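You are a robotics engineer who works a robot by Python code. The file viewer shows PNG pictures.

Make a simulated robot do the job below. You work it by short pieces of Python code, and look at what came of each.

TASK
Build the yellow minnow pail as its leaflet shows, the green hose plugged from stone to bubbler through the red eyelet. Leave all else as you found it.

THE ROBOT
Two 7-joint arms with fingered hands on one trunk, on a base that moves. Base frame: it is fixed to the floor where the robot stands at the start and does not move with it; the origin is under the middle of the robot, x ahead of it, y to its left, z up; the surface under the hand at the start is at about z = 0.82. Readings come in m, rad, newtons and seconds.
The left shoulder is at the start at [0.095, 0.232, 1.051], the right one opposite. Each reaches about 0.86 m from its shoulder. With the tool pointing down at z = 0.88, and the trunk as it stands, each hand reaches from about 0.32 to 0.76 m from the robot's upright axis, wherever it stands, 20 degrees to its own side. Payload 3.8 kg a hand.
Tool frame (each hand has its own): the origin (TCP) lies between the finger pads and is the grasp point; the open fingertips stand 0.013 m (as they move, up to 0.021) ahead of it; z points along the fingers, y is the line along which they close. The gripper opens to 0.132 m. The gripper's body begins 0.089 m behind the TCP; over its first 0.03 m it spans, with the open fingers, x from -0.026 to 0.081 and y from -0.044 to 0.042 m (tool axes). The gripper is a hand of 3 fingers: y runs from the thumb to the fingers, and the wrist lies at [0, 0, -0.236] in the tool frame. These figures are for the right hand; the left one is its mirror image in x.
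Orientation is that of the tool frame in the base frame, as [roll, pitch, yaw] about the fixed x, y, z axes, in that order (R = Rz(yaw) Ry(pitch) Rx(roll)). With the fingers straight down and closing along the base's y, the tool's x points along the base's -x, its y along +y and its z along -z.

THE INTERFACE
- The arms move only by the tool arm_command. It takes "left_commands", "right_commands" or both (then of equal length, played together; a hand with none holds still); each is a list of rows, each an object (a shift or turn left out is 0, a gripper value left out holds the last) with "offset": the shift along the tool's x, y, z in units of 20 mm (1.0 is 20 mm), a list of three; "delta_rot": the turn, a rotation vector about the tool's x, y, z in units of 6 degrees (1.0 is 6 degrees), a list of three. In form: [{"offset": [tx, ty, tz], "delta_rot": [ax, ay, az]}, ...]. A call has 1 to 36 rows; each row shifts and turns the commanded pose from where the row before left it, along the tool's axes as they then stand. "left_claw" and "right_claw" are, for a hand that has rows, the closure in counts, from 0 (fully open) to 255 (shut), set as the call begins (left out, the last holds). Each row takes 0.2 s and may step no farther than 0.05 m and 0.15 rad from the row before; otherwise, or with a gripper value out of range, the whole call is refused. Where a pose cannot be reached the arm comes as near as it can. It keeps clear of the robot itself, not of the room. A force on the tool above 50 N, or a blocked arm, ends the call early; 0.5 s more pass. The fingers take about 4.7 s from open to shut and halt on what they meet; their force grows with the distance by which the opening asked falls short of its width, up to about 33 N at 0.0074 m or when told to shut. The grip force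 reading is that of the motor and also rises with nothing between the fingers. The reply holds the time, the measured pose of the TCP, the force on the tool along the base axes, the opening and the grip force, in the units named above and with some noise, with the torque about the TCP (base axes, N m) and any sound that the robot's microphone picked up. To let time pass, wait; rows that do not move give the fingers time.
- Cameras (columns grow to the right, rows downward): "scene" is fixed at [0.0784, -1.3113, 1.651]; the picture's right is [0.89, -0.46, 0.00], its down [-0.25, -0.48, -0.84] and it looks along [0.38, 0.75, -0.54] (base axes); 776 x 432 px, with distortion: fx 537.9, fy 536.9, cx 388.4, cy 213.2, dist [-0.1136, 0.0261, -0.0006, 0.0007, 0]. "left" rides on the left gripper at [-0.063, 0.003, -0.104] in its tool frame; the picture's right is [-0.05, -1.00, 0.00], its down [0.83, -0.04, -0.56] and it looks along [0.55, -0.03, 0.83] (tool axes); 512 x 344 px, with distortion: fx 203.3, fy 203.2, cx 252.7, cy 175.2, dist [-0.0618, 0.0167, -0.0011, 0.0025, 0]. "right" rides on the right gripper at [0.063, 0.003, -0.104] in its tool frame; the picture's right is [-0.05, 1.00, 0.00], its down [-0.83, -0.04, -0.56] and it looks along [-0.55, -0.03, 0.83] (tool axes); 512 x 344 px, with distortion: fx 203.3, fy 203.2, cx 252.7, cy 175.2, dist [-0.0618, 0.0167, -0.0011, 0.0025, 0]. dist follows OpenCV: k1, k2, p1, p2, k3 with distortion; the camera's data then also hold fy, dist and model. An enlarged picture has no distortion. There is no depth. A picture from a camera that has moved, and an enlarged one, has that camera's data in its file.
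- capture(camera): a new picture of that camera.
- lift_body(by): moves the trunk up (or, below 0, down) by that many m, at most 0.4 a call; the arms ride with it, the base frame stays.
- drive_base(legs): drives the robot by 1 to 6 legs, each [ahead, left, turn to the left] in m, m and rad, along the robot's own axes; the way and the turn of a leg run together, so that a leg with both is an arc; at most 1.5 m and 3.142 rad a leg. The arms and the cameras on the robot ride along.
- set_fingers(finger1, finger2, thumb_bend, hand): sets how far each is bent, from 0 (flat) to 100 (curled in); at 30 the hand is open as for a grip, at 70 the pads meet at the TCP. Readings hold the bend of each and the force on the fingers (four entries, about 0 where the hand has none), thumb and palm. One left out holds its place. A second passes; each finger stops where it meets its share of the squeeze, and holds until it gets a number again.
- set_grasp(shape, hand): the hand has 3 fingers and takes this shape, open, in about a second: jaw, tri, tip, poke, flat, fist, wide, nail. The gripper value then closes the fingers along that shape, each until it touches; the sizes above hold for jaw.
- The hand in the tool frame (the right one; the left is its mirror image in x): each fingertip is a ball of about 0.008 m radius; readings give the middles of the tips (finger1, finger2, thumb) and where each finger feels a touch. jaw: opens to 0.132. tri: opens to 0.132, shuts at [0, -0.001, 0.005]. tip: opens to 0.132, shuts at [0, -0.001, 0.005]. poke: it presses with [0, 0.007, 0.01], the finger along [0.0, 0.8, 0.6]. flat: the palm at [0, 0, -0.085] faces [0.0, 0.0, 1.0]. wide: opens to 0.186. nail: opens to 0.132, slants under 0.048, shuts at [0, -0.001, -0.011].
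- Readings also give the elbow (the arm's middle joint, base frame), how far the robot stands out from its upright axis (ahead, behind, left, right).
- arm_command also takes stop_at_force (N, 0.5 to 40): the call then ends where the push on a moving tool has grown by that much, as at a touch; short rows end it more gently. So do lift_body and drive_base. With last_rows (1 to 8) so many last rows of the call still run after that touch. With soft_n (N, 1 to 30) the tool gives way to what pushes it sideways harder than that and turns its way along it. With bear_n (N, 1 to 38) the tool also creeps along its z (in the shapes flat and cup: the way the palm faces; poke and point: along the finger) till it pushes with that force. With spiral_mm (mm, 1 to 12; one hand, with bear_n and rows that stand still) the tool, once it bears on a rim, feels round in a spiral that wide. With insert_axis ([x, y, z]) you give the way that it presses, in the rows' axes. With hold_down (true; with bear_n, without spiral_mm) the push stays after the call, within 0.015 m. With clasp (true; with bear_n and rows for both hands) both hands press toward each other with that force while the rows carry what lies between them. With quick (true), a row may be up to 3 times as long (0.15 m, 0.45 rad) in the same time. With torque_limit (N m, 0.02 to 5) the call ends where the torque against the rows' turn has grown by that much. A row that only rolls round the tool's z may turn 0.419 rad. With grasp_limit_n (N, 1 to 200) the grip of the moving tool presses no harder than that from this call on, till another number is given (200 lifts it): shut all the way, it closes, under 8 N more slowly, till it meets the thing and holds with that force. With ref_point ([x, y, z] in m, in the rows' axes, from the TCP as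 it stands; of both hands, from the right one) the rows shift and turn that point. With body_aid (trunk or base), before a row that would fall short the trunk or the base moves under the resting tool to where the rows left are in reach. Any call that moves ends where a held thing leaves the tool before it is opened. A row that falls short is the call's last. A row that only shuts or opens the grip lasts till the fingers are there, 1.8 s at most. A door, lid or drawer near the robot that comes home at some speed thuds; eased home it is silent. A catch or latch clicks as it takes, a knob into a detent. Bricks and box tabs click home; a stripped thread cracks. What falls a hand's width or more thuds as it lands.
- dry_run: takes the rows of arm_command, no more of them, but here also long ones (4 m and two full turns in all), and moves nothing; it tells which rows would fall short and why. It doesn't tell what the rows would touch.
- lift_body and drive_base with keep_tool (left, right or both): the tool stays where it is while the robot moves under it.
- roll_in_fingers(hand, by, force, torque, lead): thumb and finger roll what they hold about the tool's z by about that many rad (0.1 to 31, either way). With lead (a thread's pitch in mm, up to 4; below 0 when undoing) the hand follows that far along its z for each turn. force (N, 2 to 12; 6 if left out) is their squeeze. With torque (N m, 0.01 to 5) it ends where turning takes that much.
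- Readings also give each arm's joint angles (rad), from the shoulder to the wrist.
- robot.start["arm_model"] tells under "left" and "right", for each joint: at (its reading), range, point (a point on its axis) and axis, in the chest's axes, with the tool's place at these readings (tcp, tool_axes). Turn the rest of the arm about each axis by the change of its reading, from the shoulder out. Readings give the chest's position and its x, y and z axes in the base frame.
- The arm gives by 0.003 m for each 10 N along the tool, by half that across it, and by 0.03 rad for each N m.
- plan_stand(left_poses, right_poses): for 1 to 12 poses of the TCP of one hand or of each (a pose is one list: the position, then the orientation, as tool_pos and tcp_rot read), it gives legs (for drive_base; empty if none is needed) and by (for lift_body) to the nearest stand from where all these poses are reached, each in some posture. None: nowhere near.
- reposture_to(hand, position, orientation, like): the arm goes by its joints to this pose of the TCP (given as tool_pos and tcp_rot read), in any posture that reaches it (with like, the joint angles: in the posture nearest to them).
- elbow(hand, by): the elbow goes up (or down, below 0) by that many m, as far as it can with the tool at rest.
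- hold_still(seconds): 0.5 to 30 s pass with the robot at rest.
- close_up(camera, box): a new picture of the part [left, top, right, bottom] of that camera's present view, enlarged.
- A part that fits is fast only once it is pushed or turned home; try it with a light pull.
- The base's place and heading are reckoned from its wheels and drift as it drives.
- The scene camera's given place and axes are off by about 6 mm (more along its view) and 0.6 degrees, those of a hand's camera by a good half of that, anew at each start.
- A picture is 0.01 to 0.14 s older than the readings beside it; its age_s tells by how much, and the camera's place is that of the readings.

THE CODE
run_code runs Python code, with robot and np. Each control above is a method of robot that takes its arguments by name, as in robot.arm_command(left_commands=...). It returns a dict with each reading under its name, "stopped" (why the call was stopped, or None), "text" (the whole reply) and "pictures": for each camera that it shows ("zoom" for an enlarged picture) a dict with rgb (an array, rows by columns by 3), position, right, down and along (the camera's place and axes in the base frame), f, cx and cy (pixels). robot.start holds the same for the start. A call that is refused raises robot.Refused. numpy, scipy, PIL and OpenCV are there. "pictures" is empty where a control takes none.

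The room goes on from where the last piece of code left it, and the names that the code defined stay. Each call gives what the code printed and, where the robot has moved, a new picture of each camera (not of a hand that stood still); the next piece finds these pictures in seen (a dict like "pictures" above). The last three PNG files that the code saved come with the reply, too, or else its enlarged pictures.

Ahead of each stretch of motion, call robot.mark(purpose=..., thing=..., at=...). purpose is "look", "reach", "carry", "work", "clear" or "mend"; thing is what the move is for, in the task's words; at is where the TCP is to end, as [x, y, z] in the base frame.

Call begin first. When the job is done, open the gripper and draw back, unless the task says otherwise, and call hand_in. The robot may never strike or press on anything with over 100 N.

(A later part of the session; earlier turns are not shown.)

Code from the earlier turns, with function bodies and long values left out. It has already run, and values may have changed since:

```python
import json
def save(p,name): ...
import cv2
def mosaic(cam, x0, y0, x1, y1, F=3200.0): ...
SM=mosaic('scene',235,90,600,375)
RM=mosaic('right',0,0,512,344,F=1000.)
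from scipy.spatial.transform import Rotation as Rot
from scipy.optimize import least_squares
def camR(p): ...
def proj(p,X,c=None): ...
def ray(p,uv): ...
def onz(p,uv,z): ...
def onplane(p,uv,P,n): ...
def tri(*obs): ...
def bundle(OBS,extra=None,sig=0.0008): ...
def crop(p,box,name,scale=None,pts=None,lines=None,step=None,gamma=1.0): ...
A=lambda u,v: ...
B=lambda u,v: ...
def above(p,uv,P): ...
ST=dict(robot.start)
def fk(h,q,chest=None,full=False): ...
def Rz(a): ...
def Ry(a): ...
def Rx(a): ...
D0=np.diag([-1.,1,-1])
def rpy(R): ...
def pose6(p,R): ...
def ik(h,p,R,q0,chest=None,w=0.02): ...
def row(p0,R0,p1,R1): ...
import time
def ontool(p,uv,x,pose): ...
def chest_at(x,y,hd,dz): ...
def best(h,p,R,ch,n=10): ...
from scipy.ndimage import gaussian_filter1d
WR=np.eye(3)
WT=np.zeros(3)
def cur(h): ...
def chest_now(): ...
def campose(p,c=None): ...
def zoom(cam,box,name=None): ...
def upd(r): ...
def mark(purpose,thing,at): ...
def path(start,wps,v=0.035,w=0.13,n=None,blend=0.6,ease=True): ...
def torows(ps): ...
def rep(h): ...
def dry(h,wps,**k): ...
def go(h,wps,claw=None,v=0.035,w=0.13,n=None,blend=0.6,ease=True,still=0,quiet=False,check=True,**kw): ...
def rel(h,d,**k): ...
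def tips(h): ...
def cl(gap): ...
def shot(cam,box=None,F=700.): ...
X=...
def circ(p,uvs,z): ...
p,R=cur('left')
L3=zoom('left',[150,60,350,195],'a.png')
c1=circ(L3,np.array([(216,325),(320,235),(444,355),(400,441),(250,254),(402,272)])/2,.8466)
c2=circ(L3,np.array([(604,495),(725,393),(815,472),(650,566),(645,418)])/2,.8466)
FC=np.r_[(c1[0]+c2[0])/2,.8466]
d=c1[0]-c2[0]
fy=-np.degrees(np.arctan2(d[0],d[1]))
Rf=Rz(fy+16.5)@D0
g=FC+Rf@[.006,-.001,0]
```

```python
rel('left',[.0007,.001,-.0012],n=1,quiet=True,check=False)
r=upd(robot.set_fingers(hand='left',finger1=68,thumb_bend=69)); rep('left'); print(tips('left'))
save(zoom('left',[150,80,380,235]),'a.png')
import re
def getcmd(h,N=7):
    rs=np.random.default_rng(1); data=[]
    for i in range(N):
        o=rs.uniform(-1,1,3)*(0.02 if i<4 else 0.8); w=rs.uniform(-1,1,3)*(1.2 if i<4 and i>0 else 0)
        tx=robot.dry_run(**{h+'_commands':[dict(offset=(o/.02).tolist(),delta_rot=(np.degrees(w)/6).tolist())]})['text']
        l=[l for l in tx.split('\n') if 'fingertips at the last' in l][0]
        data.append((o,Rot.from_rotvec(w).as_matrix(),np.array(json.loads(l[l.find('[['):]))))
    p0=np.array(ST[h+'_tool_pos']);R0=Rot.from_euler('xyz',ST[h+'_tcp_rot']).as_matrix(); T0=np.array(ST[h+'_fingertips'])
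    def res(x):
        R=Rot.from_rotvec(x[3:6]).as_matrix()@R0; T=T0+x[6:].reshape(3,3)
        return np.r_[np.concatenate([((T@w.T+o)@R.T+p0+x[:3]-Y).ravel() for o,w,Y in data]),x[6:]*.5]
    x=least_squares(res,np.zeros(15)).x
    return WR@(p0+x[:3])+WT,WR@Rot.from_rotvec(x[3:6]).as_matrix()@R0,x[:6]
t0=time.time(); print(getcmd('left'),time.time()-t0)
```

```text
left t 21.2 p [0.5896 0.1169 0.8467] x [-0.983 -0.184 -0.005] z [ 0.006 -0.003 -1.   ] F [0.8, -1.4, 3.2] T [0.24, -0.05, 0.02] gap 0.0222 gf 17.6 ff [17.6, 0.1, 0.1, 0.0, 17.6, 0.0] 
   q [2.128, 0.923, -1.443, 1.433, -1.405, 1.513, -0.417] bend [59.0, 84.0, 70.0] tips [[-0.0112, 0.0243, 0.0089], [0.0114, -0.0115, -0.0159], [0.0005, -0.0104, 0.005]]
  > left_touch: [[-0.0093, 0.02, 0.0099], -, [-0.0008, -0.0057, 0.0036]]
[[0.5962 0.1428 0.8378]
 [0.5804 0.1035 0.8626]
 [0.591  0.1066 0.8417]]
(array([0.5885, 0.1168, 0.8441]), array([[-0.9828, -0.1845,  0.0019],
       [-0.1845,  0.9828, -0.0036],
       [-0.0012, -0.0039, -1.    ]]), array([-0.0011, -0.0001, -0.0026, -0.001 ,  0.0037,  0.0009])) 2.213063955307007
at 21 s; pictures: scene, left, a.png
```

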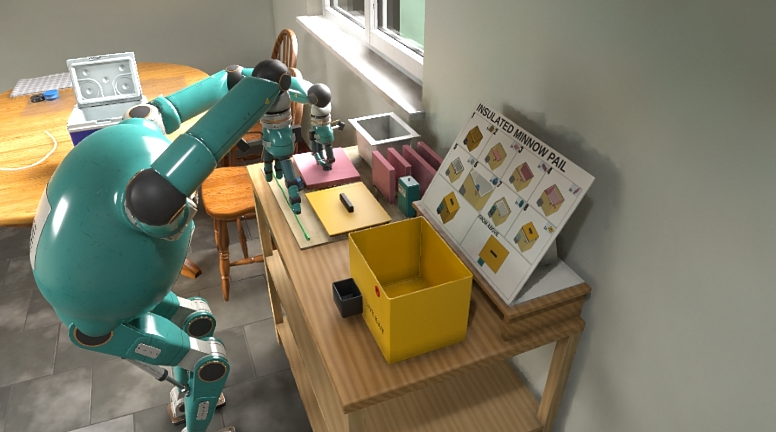

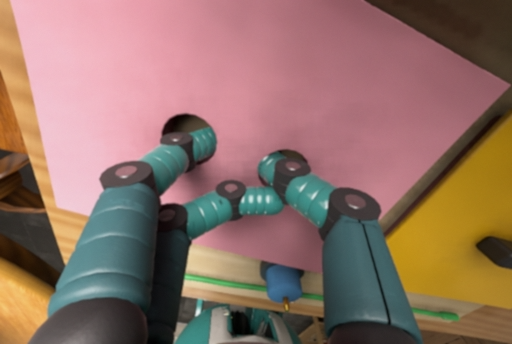

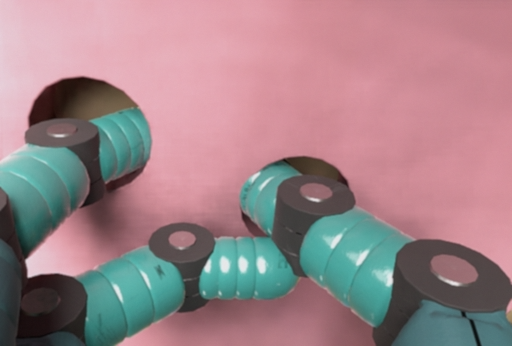

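```python
mark('carry','floor foam',[.503,-.569,.845])
r=upd(robot.lift_body(by=0.13)); rep('left'); print(ST['chest position'],ST['chest axes'],ST['stands out'],ST['trunk travel left (down, up)'],ST['robot x, y, heading']); rep('right')
save(robot.capture(camera='right')['pictures']['right'],'a.png')
```

```text
left t 23.4 p [0.5899 0.1172 0.9707] x [-0.983 -0.183  0.006] z [-0.005 -0.005 -1.   ] F [0.1, -0.6, -0.2] T [0.01, 0.01, -0.03] gap 0.0221 gf 15.7 ff [14.3, 0.0, 0.0, 0.0, 18.2, 0.0] 
   q [1.723, 0.66, -1.318, 1.068, -1.491, 1.567, -0.62] bend [56.0, 83.0, 70.0] tips [[-0.0125, 0.0279, 0.0106], [0.0123, -0.0112, -0.0155], [0.0001, -0.0057, 0.0014]]
  > left_touch: [[-0.0101, 0.0234, 0.0092], -, [0.0011, -0.0024, 0.0007]]
[-0.0046, -0.0001, 1.1727] [[0.9824, 0.0001, -0.1867], [-0.0001, 1.0, 0.0001], [0.1867, -0.0001, 0.9824]] [0.677, 0.28, 0.372, 0.564] [-0.468, 0.014] [-0.0043, -0.0018, -0.002]
right t 23.4 p [ 0.3233 -0.3751  1.2186] x [-1.    -0.001  0.007] z [-0.007 -0.002 -1.   ] F [0.4, -0.2, 0.4] T [0.01, 0.01, 0.02] gap 0.1318 gf 0.1 ff [0.1, 0.0, 0.0, 0.0, 0.0, 0.0] 
   q [0.232, 2.255, 0.37, 1.773, 2.332, -1.759, -1.107] bend [30.0, 30.0, 30.0] tips [[0.012, 0.0741, 0.0052], [-0.0117, 0.0743, 0.0048], [0.0001, -0.0746, 0.0046]]
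  > left_touch: [[-0.0101, 0.0234, 0.0092], -, [0.0011, -0.0024, 0.0007]]
at 23 s; pictures: scene, right, left, a.png
```

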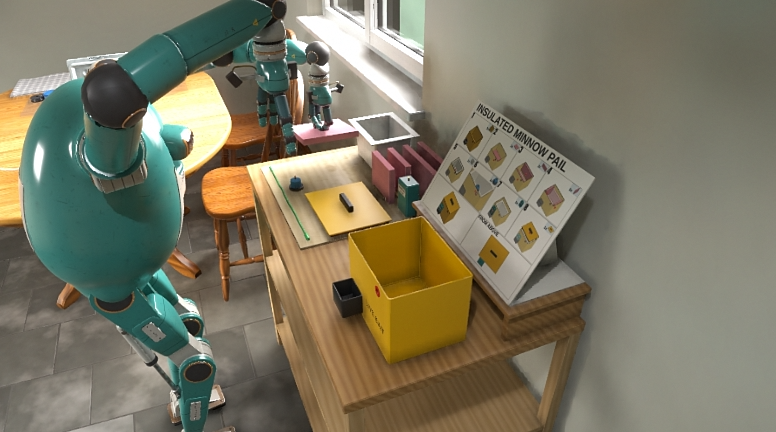

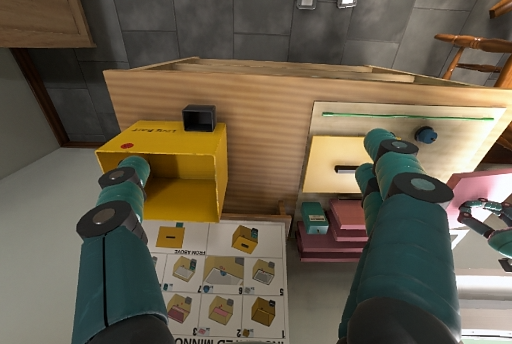

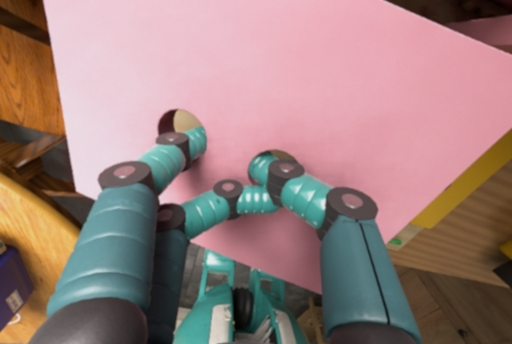

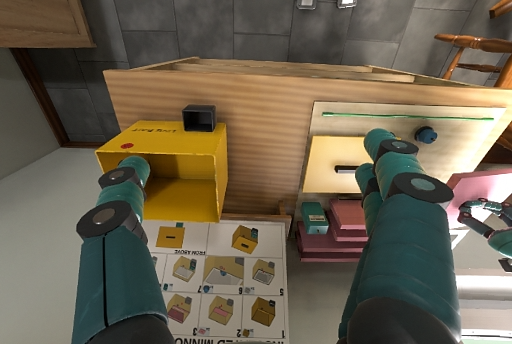

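```python
ZK=zoom('scene',[20,200,420,432],'a.png')
S3=zoom('scene',[265,85,394,157],'b.png')
L4=zoom('left',[0,0,512,344]); L4['W']=(WR,WT); crop(L4,[0,0,512,346],'c.png',scale=2)
print(fk('left',ST['left_joint angles'],None,True)[2],fk('right',ST['right_joint angles'],None,True)[2])
```

```text
c.png origin 0 0 scale 2
[[0.015  0.1738 1.169 ]
 [0.039  0.2358 1.1873]
 [0.1313 0.2644 1.1933]
 [0.3552 0.3026 1.2063]
 [0.4442 0.2578 1.2082]
 [0.5899 0.1174 1.2075]
 [0.5898 0.1171 1.1525]] [[ 0.0151 -0.174   1.1689]
 [ 0.0198 -0.2428  1.1686]
 [ 0.0229 -0.3181  1.2293]
 [ 0.0568 -0.4851  1.3801]
 [ 0.1468 -0.4641  1.4173]
 [ 0.3248 -0.3751  1.4539]
 [ 0.3245 -0.3752  1.3989]]
at 23 s; pictures: a.png, b.png, c.png
```

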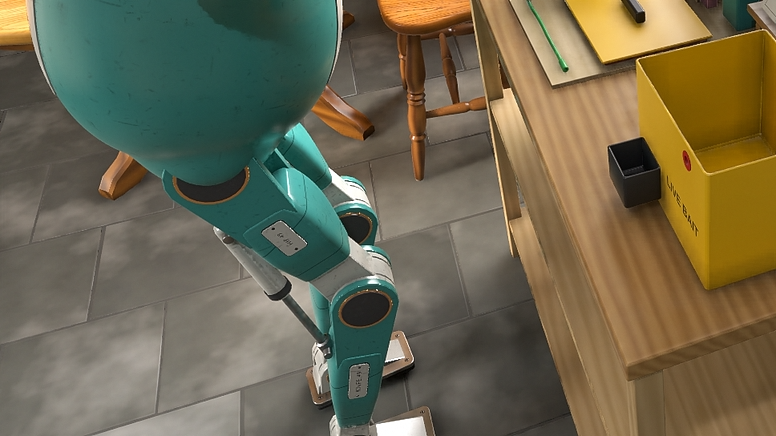

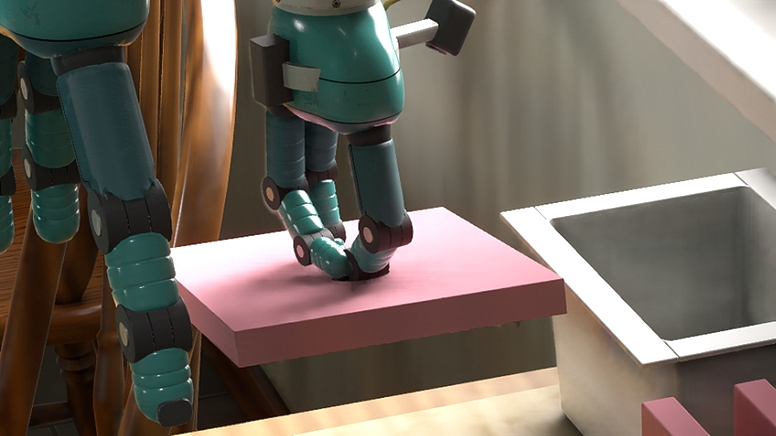

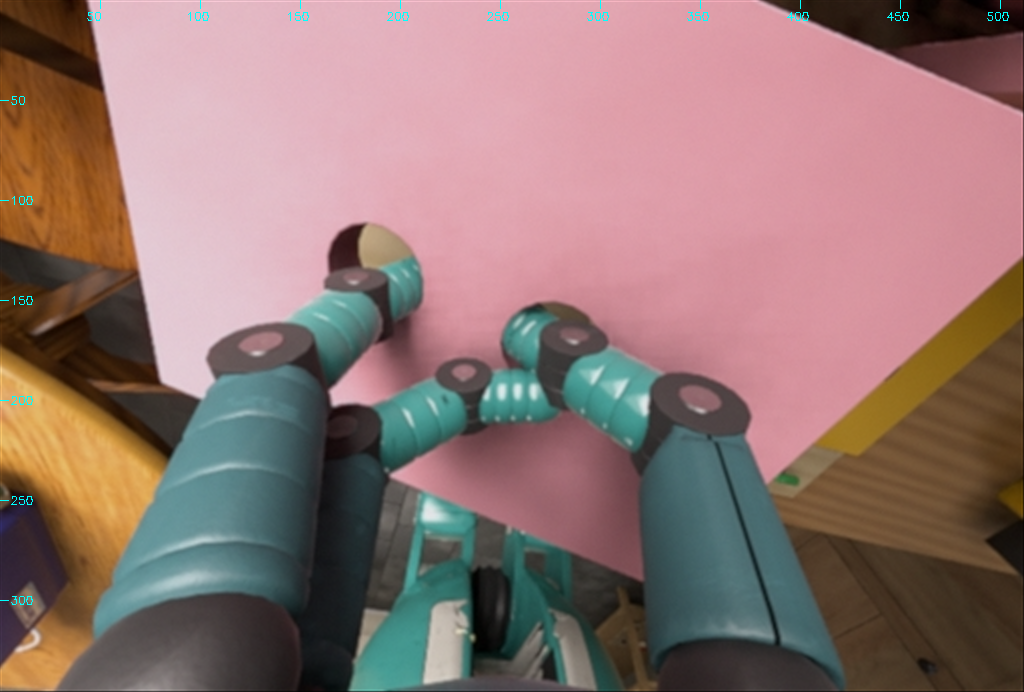

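```python
def fitpose(obs,p0,R0,planar=False,prior=None,verbose=True):
    def mk(x):
        if planar: return np.array(p0)+[x[0],x[1],0],Rz(np.degrees(x[2]))@R0
        return np.array(p0)+x[:3],Rot.from_rotvec(x[3:]).as_matrix()@R0
    def res(x):
        p,R=mk(x); r=[]
        for pic,uv,M in obs:
            M=np.array(M,float); q=proj(pic,M@R.T+p); sc=np.linalg.norm(campose(pic)[0]-p0)/pic['f']*1000
            if M.ndim==1: r+=list((q-uv)*sc)
            else:
                d=q[1]-q[0]; e=np.array(uv)-q[0]; r.append((d[0]*e[1]-d[1]*e[0])/np.linalg.norm(d)*sc)
        if prior is not None: r+=list(x/np.array(prior)*.5)
        return np.array(r)
    s=least_squares(res,np.zeros(3 if planar else 6)); p,R=mk(s.x)
    if verbose: print('fit p',p,'rpy',np.degrees(rpy(R)).round(2),'res mm',s.fun.round(1))
    return p,R
a,b=.083,.108
FL,FR,BR,BL=[-a,b,0],[-a,-b,0],[a,-b,0],[a,b,0]
h=lambda u,v:np.array([u,v])/2
fp,fR=fitpose([(S3,(236,331),FR),(S3,(563,278),BR),(S3,(443,207),BL),(S3,(239,367),[-a,-b,-.018]),(L4,h(160,381),FL),(L4,h(89,0),[FL,BL]),(L4,h(760,0),[BL,BR]),(L4,h(1022,112),[BL,BR]),(L4,h(1020,259),[FR,BR]),(L4,h(770,481),[FR,BR]),(L4,h(640,580),[FL,FR]),(L4,h(395,480),[FL,FR])],[.594,.128,.97],Rz(-6))
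p,R=cur('left'); print(R.T@(fp-p))
print('knee',onplane(ZK,(365,308),[0,-.155,0],np.array([0,1,0])),onplane(ZK,(398,305),[0,-.155,0],np.array([0,1,0])),'hip',onplane(ZK,(211,183),[0,-.155,0],np.array([0,1,0])))
c0=(np.array(ST['chest position'])-[-.0044,-.0018,0],np.array(ST['chest axes']).T)
T=dict(l2=([.84,-.14,.93],Ry(-12)@Rz(86)),l2up=([.80,-.14,1.08],Ry(-12)@Rz(86)),liner=([.795,.118,.92],Ry(-15)@Rz(-4)),liner0=([.795,.118,.92],Rz(86)),pailup=([.503,-.567,1.12],Rz(86)),pailN=([.45,-.567,1.12],Ry(12)@Rz(-95)),pailR=([.5,-.65,1.12],Rx(-12)),pailL=([.5,-.49,1.12],Rx(12)@Rz(175)),paillow=([.503,-.567,.85],Rz(0)))
for st in [(.13,-.37,-30,0),(.15,-.385,-30,0),(.13,-.36,-40,0)]:
    ch=chest_at(*st); print(st, fk('left',ST['left_joint angles'],ch,True)[2][1],'knee',Rz(st[2])@[.10,.155,0]+[st[0],st[1],0])
    for n,(p,R) in T.items():
        q,e=ik('left',np.array(p),R@D0,ST['left_joint angles'],ch); print('  ',n,q.round(2),round(e,4))
```

```text
fit p [0.5965 0.1326 0.9727] rpy [-12.06   0.08  -6.15] res mm [ 0.5 -1.1  0.8 -1.   1.1 -1.4  1.6 -0.8  0.5  0.2 -0.3 -0.9 -1.3  0.4  0.3  0.7  0.8]
[-0.0093  0.0139 -0.0021]
knee [ 0.0529 -0.155   0.4414] [ 0.102  -0.155   0.4217] hip [-0.0871 -0.155   0.7727]
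(0.13, -0.37, -30, 0) [ 0.2864 -0.1859  1.1873] knee [ 0.2941 -0.2858  0.    ]
   l2 [ 1.31  1.6  -1.33  1.43 -1.5   1.17  0.62] 0.0001
   l2up [ 1.58  1.75 -1.25  1.56 -1.44  1.51  0.64] 0.0003
   liner [ 1.16  1.93 -1.64  1.23 -0.96  0.85 -1.72] 0.0001
   liner0 [ 1.13  1.71 -1.5   0.83 -1.01  1.29 -0.24] 0.0001
   pailup [ 2.05  0.74 -1.27  1.64 -1.19  1.68  1.82] 0.0001
   pailN [ 1.89  0.67 -1.05  1.65 -1.13  1.75 -1.22] 0.0
   pailR [ 1.98  0.61 -1.16  1.51 -1.36  1.56  0.32] 0.0
   pailL [ 1.91  0.77 -1.09  1.75 -1.18  1.98 -2.8 ] 0.0
   paillow [ 1.57  0.6  -1.44  1.72 -1.7   1.38  0.41] 0.0
(0.15, -0.385, -30, 0) [ 0.3064 -0.2009  1.1873] knee [ 0.3141 -0.3008  0.    ]
   l2 [ 1.29  1.68 -1.34  1.53 -1.49  1.13  0.64] 0.0002
   l2up [ 1.56  1.83 -1.25  1.64 -1.41  1.49  0.65] 0.0
   liner [ 1.18  1.99 -1.71  1.28 -0.93  0.82 -1.76] 0.0003
   liner0 [ 1.11  1.78 -1.54  0.92 -0.96  1.25 -0.25] 0.0001
   pailup [ 2.06  0.77 -1.26  1.74 -1.16  1.66  1.9 ] 0.0
   pailN [ 1.88  0.7  -1.03  1.75 -1.11  1.73 -1.14] 0.0
   pailR [ 1.98  0.64 -1.15  1.62 -1.35  1.56  0.4 ] 0.0
   pailL [ 1.89  0.79 -1.05  1.85 -1.14  1.98 -2.71] 0.0
   paillow [ 1.56  0.62 -1.45  1.82 -1.72  1.38  0.49] 0.0001
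(0.13, -0.36, -40, 0) [ 0.316  -0.2059  1.1873] knee [ 0.3062 -0.3055  0.    ]
   l2 [ 1.21  1.87 -1.4   1.58 -1.4   1.04  0.64] 0.0001
   l2up [ 1.5   2.04 -1.28  1.68 -1.37  1.45  0.65] 0.0002
   liner [ 1.36  2.15 -2.02  1.31 -0.85  0.77 -1.81] 0.0
   liner0 [ 1.14  1.94 -1.85  0.97 -0.72  1.14 -0.33] 0.0002
   pailup [ 2.01  0.93 -1.27  1.77 -1.17  1.68  1.94] 0.0
   pailN [ 1.84  0.86 -1.03  1.78 -1.1   1.73 -1.11] 0.0
   pailR [ 1.93  0.8  -1.16  1.65 -1.36  1.57  0.44] 0.0
   pailL [ 1.84  0.96 -1.05  1.88 -1.12  1.98 -2.67] 0.0
   paillow [ 1.52  0.79 -1.44  1.86 -1.71  1.36  0.53] 0.0
at 23 s; pictures: none, as the robot has not moved
```

```python
from scipy.ndimage import map_coordinates
def ortho(pic,P,R,ext,res=.0002):
    xs=np.arange(ext[0],ext[1],res); ys=np.arange(ext[2],ext[3],res)
    # image rows = -x (far at top), cols = -y
    XX,YY=np.meshgrid(xs[::-1],ys[::-1],indexing='ij')
    q=proj(pic,np.stack([XX,YY,0*XX],-1)@R.T+P).astype(np.float32)
    return cv2.remap(pic['rgb'],q[...,0],q[...,1],cv2.INTER_LINEAR),xs[::-1],ys[::-1]
PC=np.array([.503,-.5695,.9958]); PR=Rz(-4.9)
def prof(pic,A_,B_,nrm,half=.006,res=.0001):
    ts=np.linspace(0,1,30); ds=np.arange(-half,half,res)
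    P=(np.array(A_)[None,None]*(1-ts[:,None,None])+np.array(B_)*ts[:,None,None])+ds[None,:,None]*np.array(nrm)
    q=proj(pic,P).astype(np.float32); im=cv2.remap(pic['rgb'],q[...,0],q[...,1],cv2.INTER_LINEAR).astype(float).mean(0)
    g=gaussian_filter1d(im,2,axis=0,order=1); m=np.linalg.norm(g,axis=1)
    pk=[i for i in range(1,len(m)-1) if m[i]>m[i-1] and m[i]>=m[i+1] and m[i]>.25*m.max()]
    return [(round(ds[i]*1000,1).item(),round(float(np.sign(g[i].sum())*m[i]),1)) for i in pk]
Pw=lambda x,y,z=0: PC+PR@np.array([x,y,z],float)
for nm,pic in(('S',SM),('R',RM)):
    for y in(-.095,.085):
        print(nm,'front',y,prof(pic,Pw(-.088,y),Pw(-.088,y+.012),PR@[-1,0,0]))
        print(nm,'back',y,prof(pic,Pw(.088,y),Pw(.088,y+.012),PR@[1,0,0]))
    for x in(-.07,.06):
        print(nm,'left',x,prof(pic,Pw(x,.113),Pw(x+.012,.113),PR@[0,1,0]))
        print(nm,'right',x,prof(pic,Pw(x,-.113),Pw(x+.012,-.113),PR@[0,-1,0]))
```

```text
S front -0.095 [(-1.8, 17.3), (-0.5, -7.7), (0.8, -4.7)]
S back -0.095 [(-3.4, 7.8), (-0.5, -18.6), (3.0, 10.0), (3.9, -5.3)]
S front 0.085 [(-2.4, 18.8), (-0.9, -14.1)]
S back 0.085 [(-3.1, 7.0), (-1.5, 13.2), (-0.2, -20.3), (3.6, 12.1)]
S left -0.07 [(-1.8, 13.4), (-0.5, -25.3)]
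S right -0.07 [(-1.7, 13.2), (-0.5, -6.7), (1.4, -7.3)]
S left 0.06 [(-2.2, 13.8), (-0.9, -22.6)]
S right 0.06 [(-1.2, 10.6), (-0.1, -3.9), (1.8, -6.0)]
R front -0.095 [(-2.7, 18.0), (0.3, -8.0)]
R back -0.095 [(-4.6, -0.5), (-3.5, -0.5), (-2.5, -0.4), (-1.3, -0.4), (-0.2, -0.5), (0.8, -0.4), (1.8, -0.4), (2.9, -0.4), (4.1, -0.4), (5.2, -0.5)]
R front 0.085 [(-3.1, 14.0), (0.0, -6.2)]
R back 0.085 [(-2.7, 6.6), (-0.2, -4.1), (1.0, 5.2)]
R left -0.07 [(-4.0, 13.6), (-2.2, 16.5), (-0.9, -20.2)]
R right -0.07 [(-1.5, 11.7), (0.7, 4.2), (2.0, -9.7)]
R left 0.06 [(-4.3, 14.6), (-1.2, 3.9)]
R right 0.06 [(3.3, 2.4), (5.2, 2.4)]
at 23 s; pictures: none, as the robot has not moved
```

```python
PC=np.array([.5034,-.5708,.9958]); PR=Rz(-4.95)
p,R=cur('left'); GO=(R.T@(fp-p),R.T@fR)     # object in tool
def tool_for(op,oR,G=None):
    G=G or GO; R=oR@G[1].T; return np.array(op)-R@G[0],R
CMD={}
def cmd(h):
    if h not in CMD:
        p,R,_=getcmd(h,6); CMD[h]=(WR.T@(p-WT),WR.T@R)
    return WR@CMD[h][0]+WT,WR@CMD[h][1]
def setcmd(h,ps): CMD[h]=(WR.T@(ps[0]-WT),WR.T@ps[1])
def play(paths,check=True,quiet=False,**kw):
    rows={h+'_commands':torows(ps) for h,ps in paths.items()}
    n=len(next(iter(rows.values())))
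    if check and n<=36:
        tx=robot.dry_run(**rows)['text']
        if 'fall short' in tx: raise RuntimeError(tx)
    for i in range(0,n,36):
        r=upd(robot.arm_command(**{k:v[i:i+36] for k,v in rows.items()},**kw))
        if r['stopped']: break
    for h,ps in paths.items():
        if r['stopped'] or 'bear_n' in kw or 'soft_n' in kw: CMD.pop(h,None)
        else: setcmd(h,ps[-1])
        if not quiet or r['stopped']: rep(h)
    return r
def go(h,wps,claw=None,v=0.035,w=0.13,n=None,blend=0.6,ease=True,still=0,**kw):
    ps=path(cmd(h),wps,v,w,n,blend,ease); ps+=[ps[-1]]*still
    if claw is not None: kw[h+'_claw']=int(claw)
    return play({h:ps},**kw)
def go2(L,Rr,v=0.035,w=0.13,blend=.6,**kw):
    n=max(len(path(cmd('left'),L,v,w)),len(path(cmd('right'),Rr,v,w)))-1
    return play({'left':path(cmd('left'),L,v,w,n,blend),'right':path(cmd('right'),Rr,v,w,n,blend)},**kw)
def rel(h,d,**k): return go(h,[(cmd(h)[0]+np.array(d,float),None)],**k)
def dry(h,wps,**k):
    rows=torows(path(cmd(h),wps,**k)); print(len(rows),'rows:',robot.dry_run(**{h+'_commands':rows})['text'].split('\n')[0])
def grip(h,claw,**kw):
    r=upd(robot.arm_command(**{h+'_commands':[dict(offset=[0,0,0])],h+'_claw':int(claw)},**kw)); rep(h); return r
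def arc(a,l,t):
    if abs(t)<1e-6: return np.array([a,l])
    return np.array([[np.sin(t),-(1-np.cos(t))],[1-np.cos(t),np.sin(t)]])@[a,l]/t
stand=np.array([.125,-.365,0]); b0=np.array(ST['robot x, y, heading'])
tp,tR=tool_for(PC+[0,0,.06],PR)
lp=Rz(30)@(tp-stand)+[b0[0],b0[1],0]; lR=Rz(30)@tR
print(lp)
go2([(p+[-.05,-.03,.04],None),(lp,lR)],[([.22,-.52,.92],None)])
d1=arc(0,-.10,-.5216); d2=Rz(30)[:2,:2]@(stand[:2]-b0[:2]-d1); print(d2)
```

```text
[ 0.4283 -0.0067  1.0505]
left t 26.2 p [ 0.4284 -0.007   1.0501] x [-0.748 -0.662 -0.058] z [-0.086  0.183 -0.979] F [0.1, -0.8, 0.2] T [-0.05, -0.02, 0.03] gap 0.0221 gf 16.0 ff [14.3, 0.0, 0.0, 0.0, 18.3, 0.0] 
   q [2.002, 0.515, -1.391, 1.428, -1.239, 1.745, 0.489] bend [56.0, 83.0, 70.0] tips [[-0.0125, 0.0279, 0.0106], [0.0123, -0.0112, -0.0155], [0.0001, -0.0057, 0.0014]]
  > left_touch: [[-0.0102, 0.0227, 0.0089], -, [-0.0002, -0.0024, 0.0002]]
  > left joints allow a turn about the tool's z of: [3.491, -3.142]
  > right joints allow a turn about the tool's z of: [4.363, -1.571]
right t 26.2 p [ 0.2197 -0.52    0.9198] x [-1.     0.002  0.002] z [-0.002  0.001 -1.   ] F [0.0, 0.0, 1.2] T [-0.02, 0.03, -0.03] gap 0.1318 gf 0.2 ff [0.0, 0.1, 0.0, 0.2, 0.1, 0.1] 
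   q [-0.59, 1.292, 0.775, 2.133, 1.473, -1.658, -1.358] bend [30.0, 30.0, 30.0] tips [[0.012, 0.0741, 0.0052], [-0.0117, 0.0743, 0.0048], [0.0001, -0.0746, 0.0046]]
  > left_touch: [[-0.0102, 0.0227, 0.0089], -, [-0.0002, -0.0024, 0.0002]]
  > left joints allow a turn about the tool's z of: [3.491, -3.142]
  > right joints allow a turn about the tool's z of: [4.363, -1.571]
[ 0.2679 -0.1544]
at 26 s; pictures: scene, right, left
```

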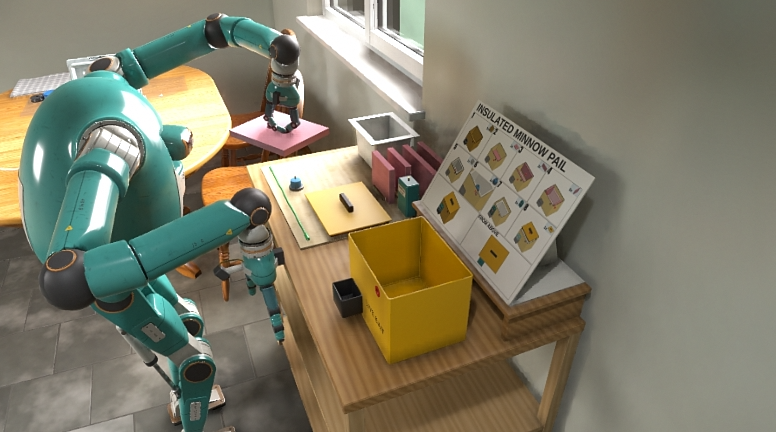

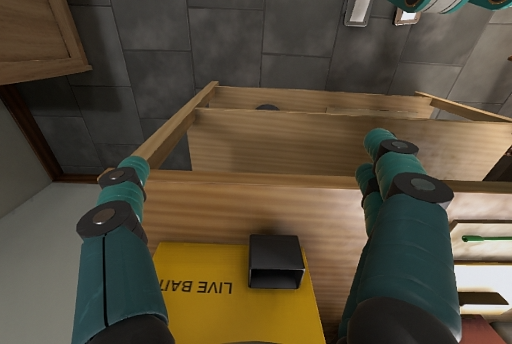

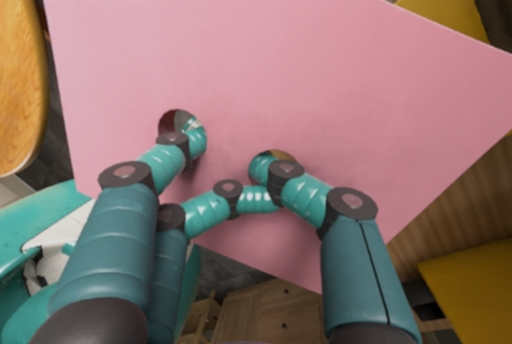

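```python
RP=zoom('right',[230,220,330,300]); RP['W']=(WR.copy(),WT.copy())
r=upd(robot.drive_base(legs=[[0,-.10,-.5216],[float(d2[0]),float(d2[1]),0]])); CMD.clear()
rep('left'); rep('right'); print(ST['robot x, y, heading'],ST['chest position'],ST['chest axes'])
def sshot(box,F=3200.):
    p=mosaic('scene',*box,F=F); p['cam']='scene'; return p
S4=sshot([335,110,460,280]); crop(S4,[0,0,1000,1150],'a.png',scale=1,pts=tips('left'),lines=[[Pw(-.085,.11),Pw(-.085,-.11),Pw(.085,-.11),Pw(.085,.11),Pw(-.085,.11)]])
crop(RP,[0,0,512,346],'b.png',scale=2)
```

```text
left t 30.1 p [ 0.5031 -0.5823  1.0498] x [-0.978 -0.2   -0.057] z [ 0.016  0.203 -0.979] F [0.0, 0.7, 0.3] T [0.05, 0.02, 0.0] gap 0.0221 gf 15.9 ff [14.3, 0.0, 0.1, 0.0, 18.0, 0.0] 
   q [2.002, 0.517, -1.389, 1.429, -1.241, 1.745, 0.489] bend [56.0, 83.0, 70.0] tips [[-0.0125, 0.0279, 0.0106], [0.0123, -0.0112, -0.0155], [0.0001, -0.0057, 0.0014]]
  > left_touch: [[-0.0105, 0.0232, 0.0087], -, [-0.0005, -0.0037, 0.0004]]
right t 30.1 p [ 0.0684 -0.9232  0.9192] x [-0.869  0.496  0.002] z [-0.003 -0.001 -1.   ] F [0.2, -0.2, 0.5] T [0.04, -0.02, 0.04] gap 0.1318 gf 0.0 ff [0.0, 0.0, 0.0, 0.0, 0.0, 0.1] 
   q [-0.59, 1.292, 0.777, 2.135, 1.475, -1.66, -1.356] bend [30.0, 30.0, 30.0] tips [[0.012, 0.0741, 0.0052], [-0.0117, 0.0743, 0.0048], [0.0001, -0.0746, 0.0046]]
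  > left_touch: [[-0.0105, 0.0232, 0.0087], -, [-0.0005, -0.0037, 0.0004]]
[0.1337, -0.3637, -0.52] [0.1302, -0.3616, 1.1719] [[0.8524, -0.4877, -0.1889], [0.4967, 0.8679, 0.0004], [0.1638, -0.0941, 0.982]]
a.png origin 0 0 scale 1
b.png origin 0 0 scale 2
at 30 s; pictures: scene, right, left, a.png, b.png
```

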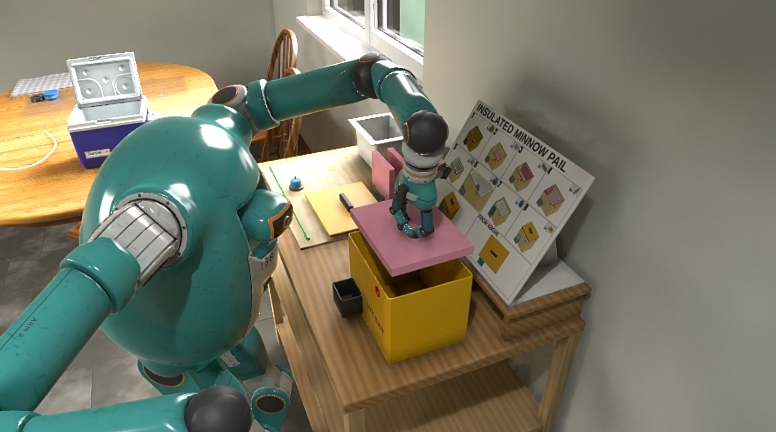

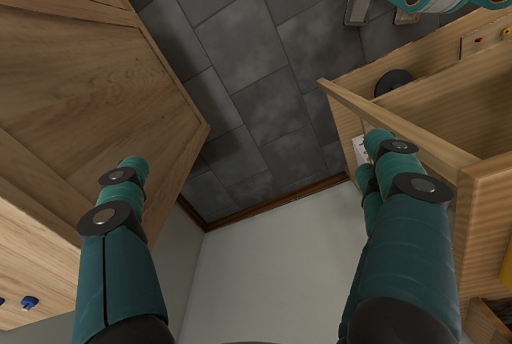

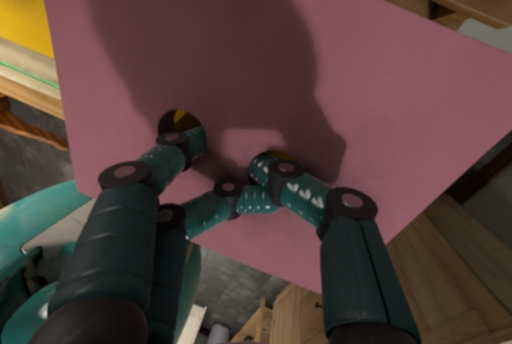

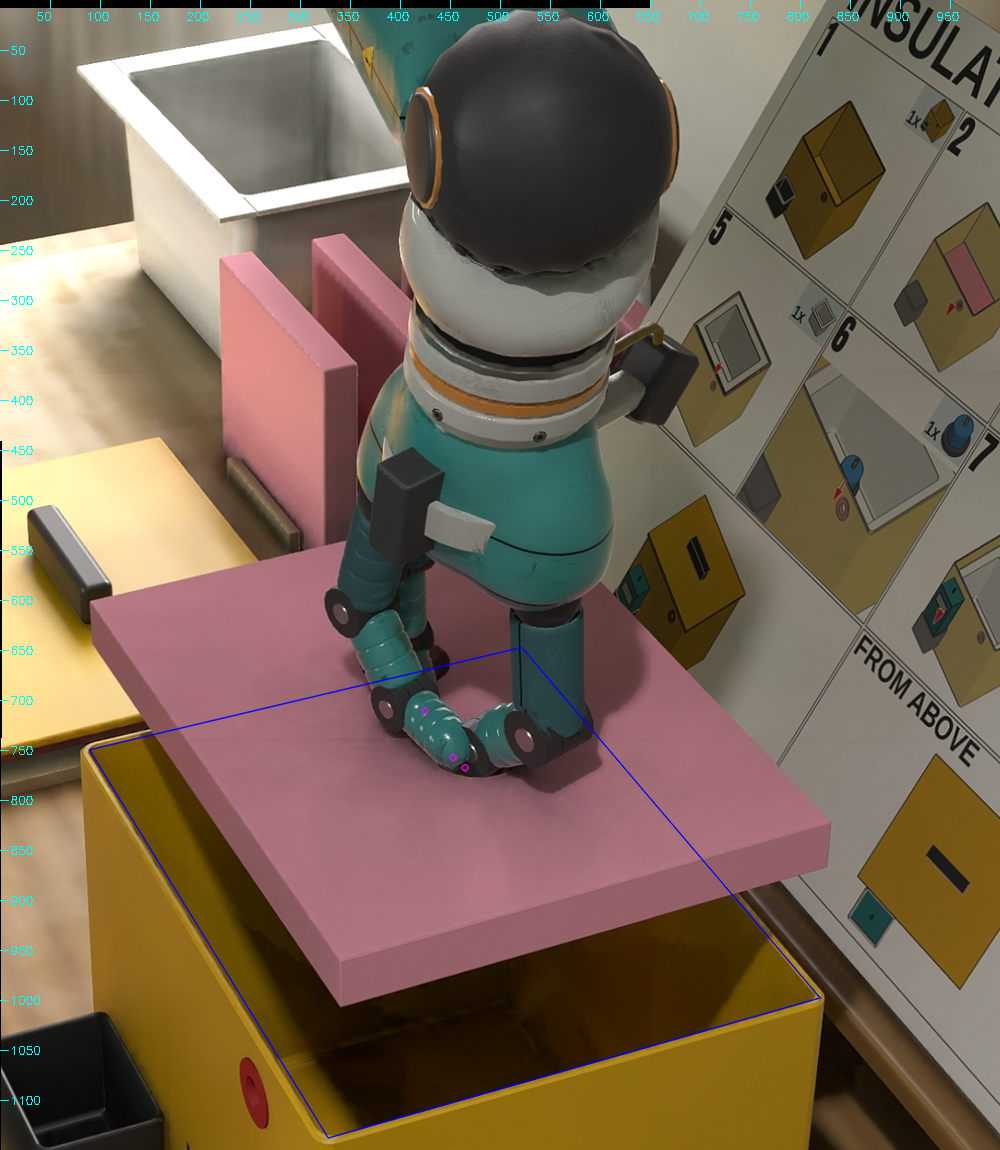

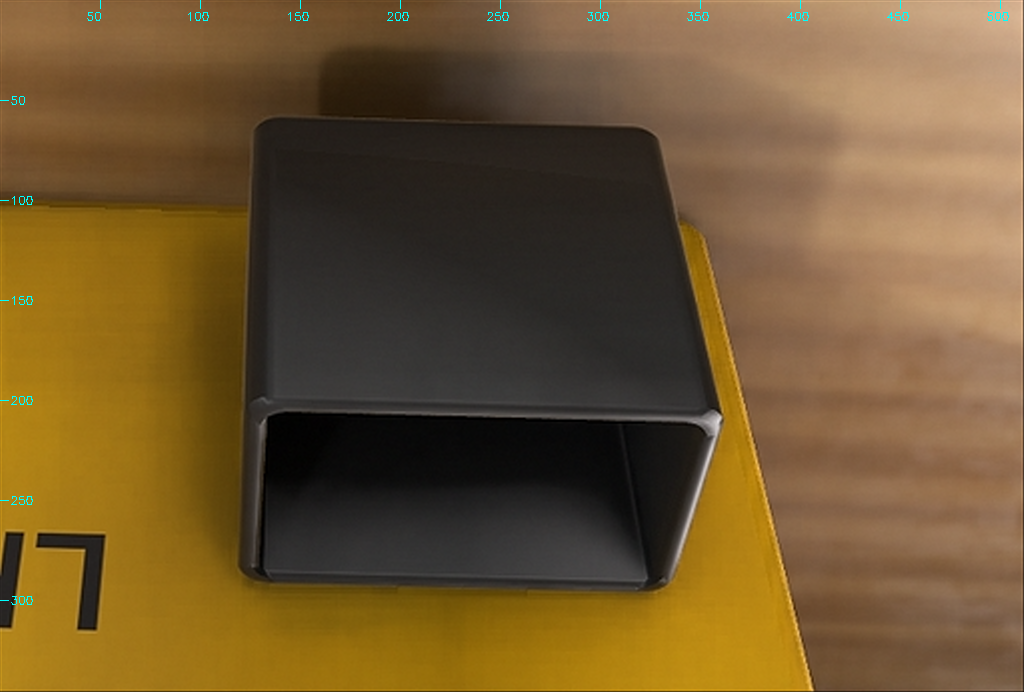

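```python
p,R=cur('left'); op,oR=p+R@GO[0],R@GO[1]; print('pred',op,np.degrees(rpy(oR)))
ob=[(S4,(90,602),FL),(S4,(341,961),FR),(S4,(831,823),BR),(S4,(342,1006),[-a,-b,-.018]),(S4,(827,866),[a,-b,-.018]),(S4,(340,545),[FL,BL]),(S4,(612,593),[BL,BR])]
fitpose(ob,op,oR); fitpose(ob,op,oR,prior=[1,1,.0005,1,1,1]); fitpose(ob,op,oR,planar=True)
R5=zoom('right',[400,120,512,260]); crop(R5,[0,0,512,346],'a.png',scale=2,pts=[X['TFR'],X['pbFR']])
L5=zoom('left',[0,0,110,130]); crop(L5,[0,0,512,346],'b.png',scale=2,lines=[[X['lFL'],X['lFR']],[X['tFL'],X['tFR']],[X['TFL'],X['TFR']*.6+X['TFL']*.4]])
cmd('left')
```

```text
pred [ 0.5092 -0.5675  1.0551] [-0.0475 -0.1112 -4.8305]
fit p [ 0.5073 -0.5661  1.0574] rpy [-0.64 -0.45 -4.21] res mm [ 0.3  0.2  0.  -0.4  0.1 -0.6 -0.1  0.5  0.   0.6  0.4 -0.3]
fit p [ 0.5087 -0.5637  1.0554] rpy [-0.52 -0.53 -4.2 ] res mm [ 0.7  0.3  0.2 -0.4 -0.3 -0.5  0.1  0.4 -0.3  0.5  0.4 -0.4 -0.   0.   0.3 -0.  -0.   0. ]
fit p [ 0.509  -0.563   1.0551] rpy [-0.05 -0.11 -3.95] res mm [ 0.3 -0.8  0.8 -0.3 -0.4  0.2  0.5  0.4 -0.6  1.1  1.2 -0.6]
a.png origin 0 0 scale 2
b.png origin 0 0 scale 2
at 30 s; pictures: scene, a.png, b.png
```

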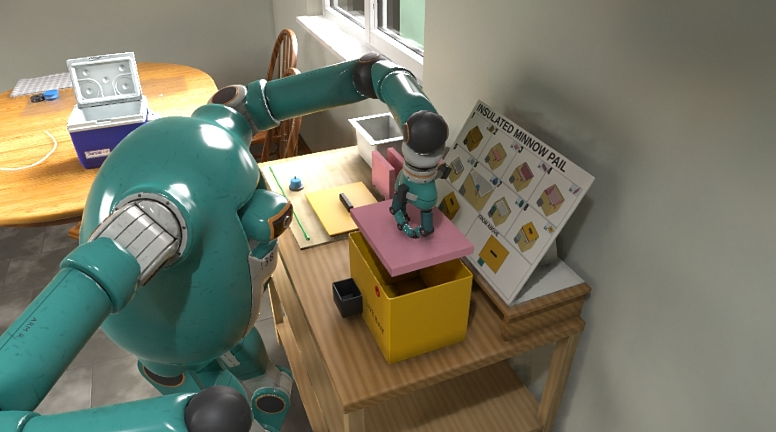

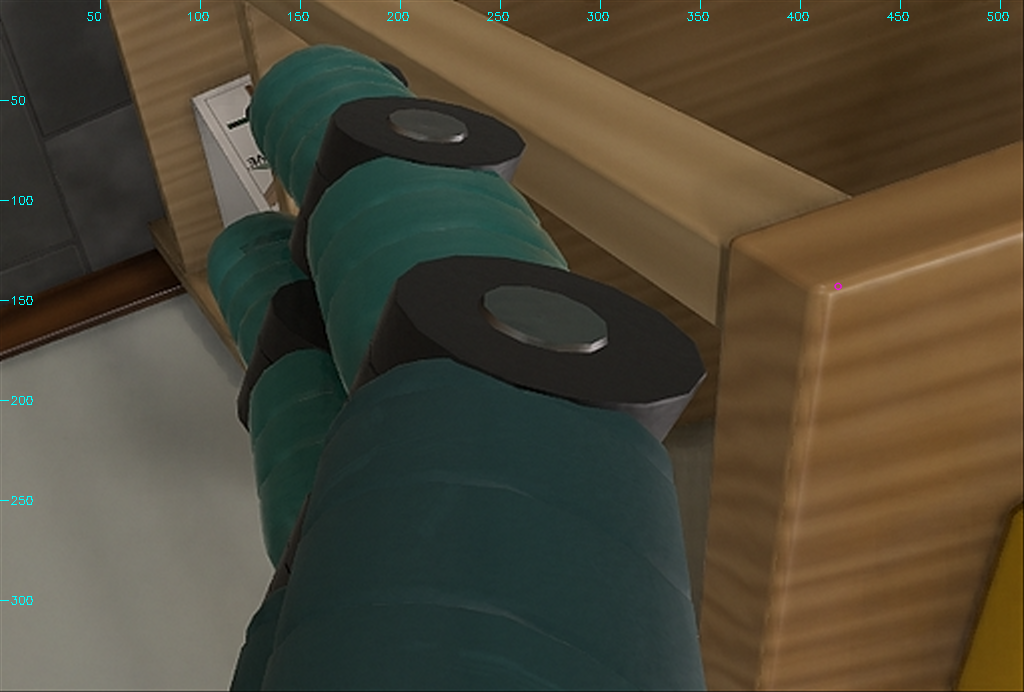

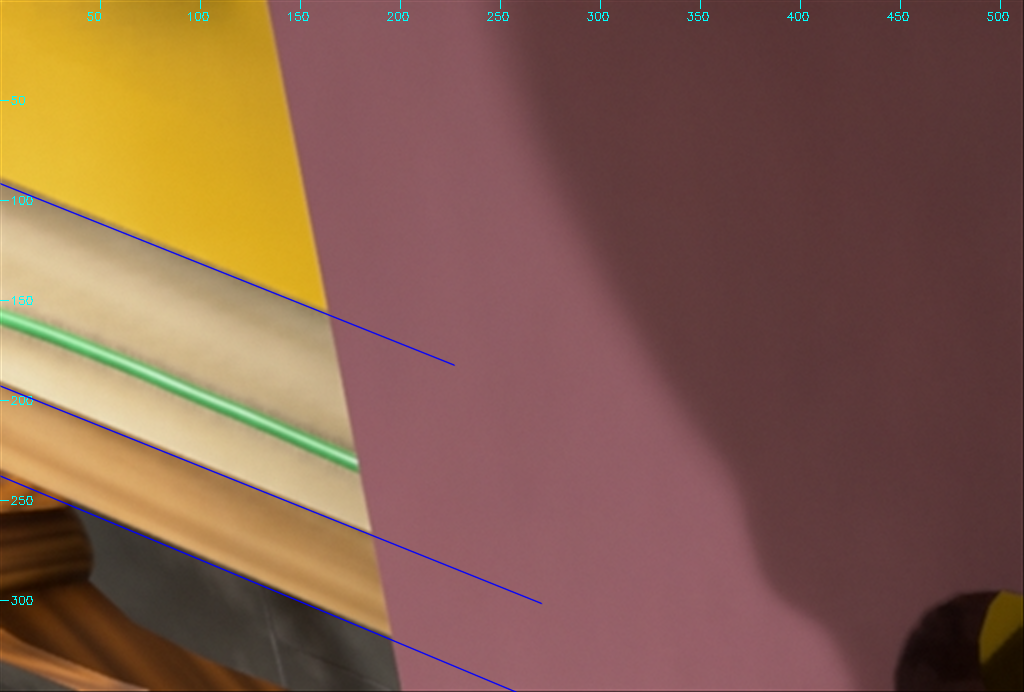

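```python
def setGO(h,op,oR):
    global GO
    p,R=cur(h); GO=(R.T@(np.array(op)-p),R.T@oR)
def objpose(h):
    p,R=cur(h); return p+R@GO[0],R@GO[1]
setGO('left',[.508,-.565,1.0565],Rot.from_euler('xyz',[-.55,-.45,-4.25],degrees=True).as_matrix())
go('left',[tool_for(PC+[0,0,.022],PR)],v=.015)
def boxl(p,R,sx,sy,z0,z1):
    c=[(-sx,sy),(-sx,-sy),(sx,-sy),(sx,sy),(-sx,sy)]
    return [[p+R@np.array([x,y,z]) for x,y in c] for z in (z0,z1)]+[[p+R@np.array([x,y,z0]),p+R@np.array([x,y,z1])] for x,y in c[:4]]
S4=sshot([335,195,460,280]); op,oR=objpose('left'); print(op,np.degrees(rpy(oR)))
crop(S4,[0,0,1000,750],'a.png',scale=1.3,pts=[op+oR@np.array(c) for c in (FL,FR,BR,BL)])
```

```text
left t 31.4 p [ 0.4995 -0.5876  1.0095] x [-0.98  -0.191 -0.055] z [ 0.013  0.215 -0.977] F [-0.3, 0.1, -0.3] T [0.02, 0.03, 0.01] gap 0.0221 gf 16.2 ff [14.5, 0.1, 0.0, 0.0, 17.8, 0.1] 
   q [1.95, 0.471, -1.424, 1.421, -1.285, 1.698, 0.49] bend [56.0, 83.0, 70.0] tips [[-0.0125, 0.0279, 0.0106], [0.0123, -0.0112, -0.0155], [0.0001, -0.0057, 0.0014]]
  > left_touch: [[-0.0094, 0.0233, 0.0088], -, [0.0003, -0.0025, 0.0006]]
  > left joints allow a turn about the tool's z of: [3.491, -2.618]
[ 0.5046 -0.5704  1.0164] [ 0.1345 -0.1375 -4.7275]
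a.png origin 0 0 scale 1.3
at 31 s; pictures: scene, left, a.png
```

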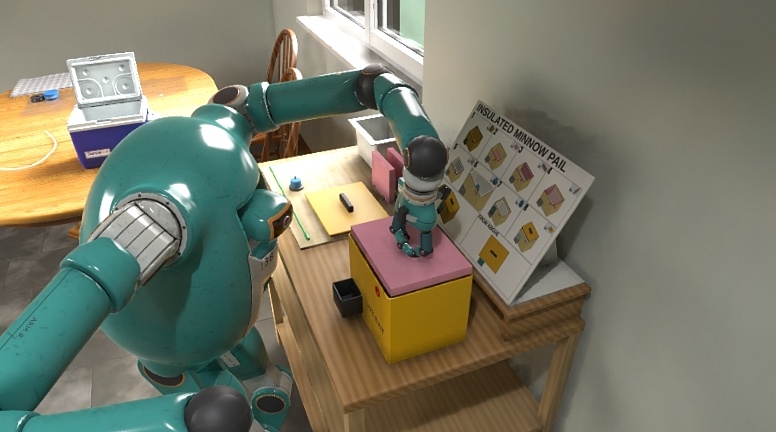

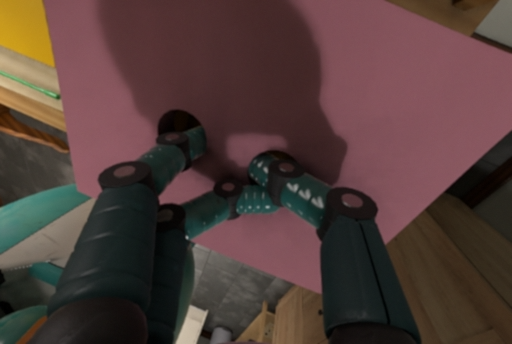

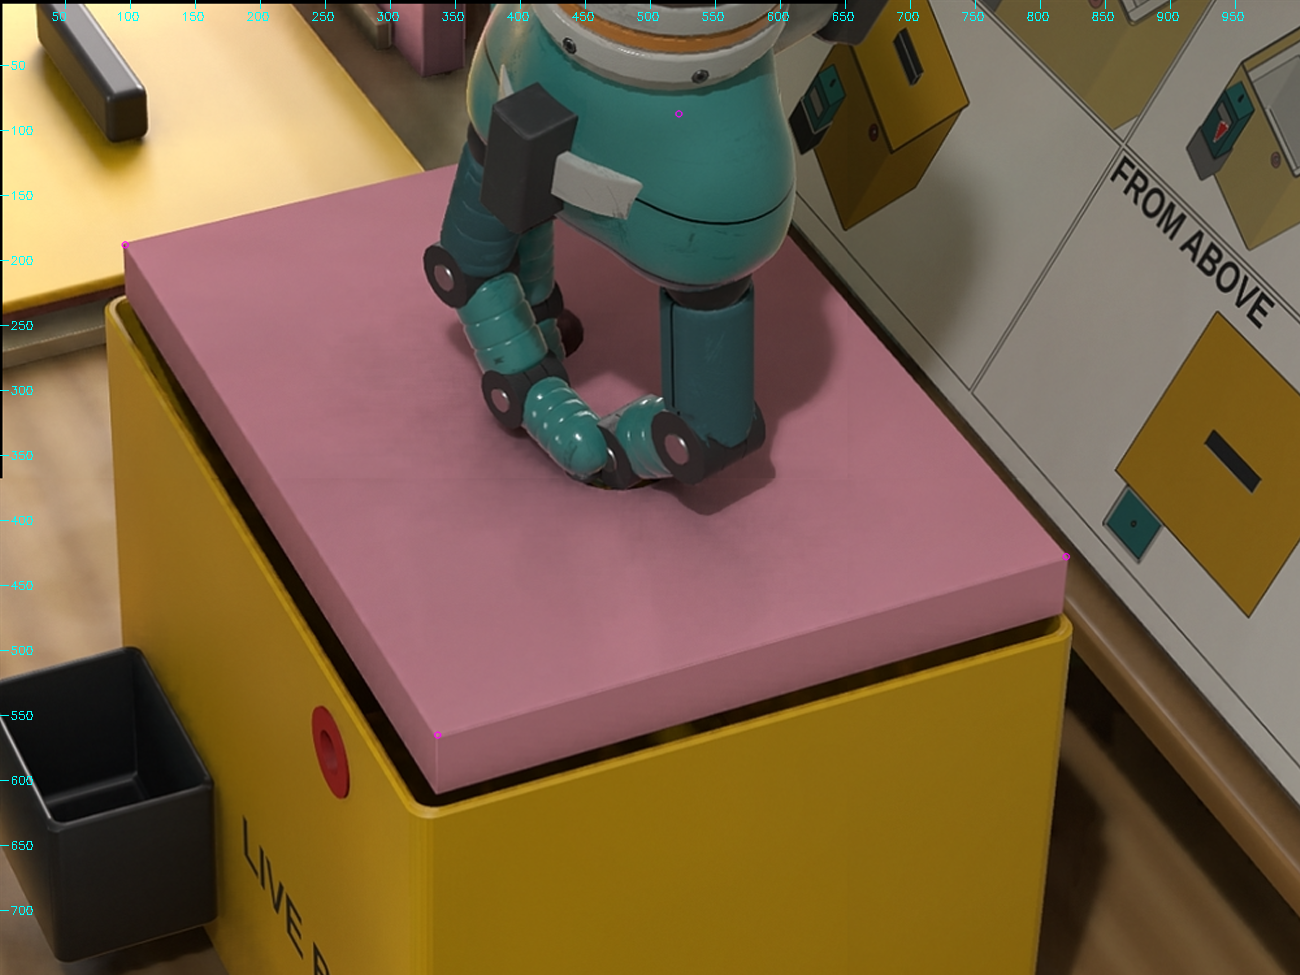

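```python
PRc=Rz(-5.1)
r=go('left',[tool_for(PC+[-.0012,-.0003,.0215],PRc),tool_for(PC+[-.001,-.0003,-.004],PRc)],v=.004,ease=False,blend=0,stop_at_force=2)
S4=zoom('scene',[340,195,480,310]); op,oR=objpose('left'); print(op,np.degrees(rpy(oR)))
crop(S4,[100,0,700,436],'a.png',scale=1.8,pts=[op+oR@np.array(c) for c in (FL,FR,BR,BL)])
```

```text
left t 33.2 p [ 0.4972 -0.5889  0.9839] x [-0.982 -0.183 -0.055] z [ 0.015  0.212 -0.977] F [0.0, -0.1, 0.1] T [-0.04, -0.02, 0.0] gap 0.0221 gf 15.6 ff [14.3, 0.0, 0.0, 0.0, 18.2, 0.1] 
   q [1.915, 0.456, -1.445, 1.433, -1.318, 1.662, 0.494] bend [56.0, 83.0, 70.0] tips [[-0.0125, 0.0279, 0.0106], [0.0123, -0.0112, -0.0155], [0.0001, -0.0057, 0.0014]]
  > left_touch: [[-0.0106, 0.0228, 0.0101], -, [0.0002, -0.0028, 0.0003]]
  > left joints allow a turn about the tool's z of: [3.491, -3.142]
[ 0.5024 -0.5717  0.9907] [-0.0307 -0.1841 -5.1948]
a.png origin 100 0 scale 1.8
at 33 s; pictures: scene, left, a.png
```

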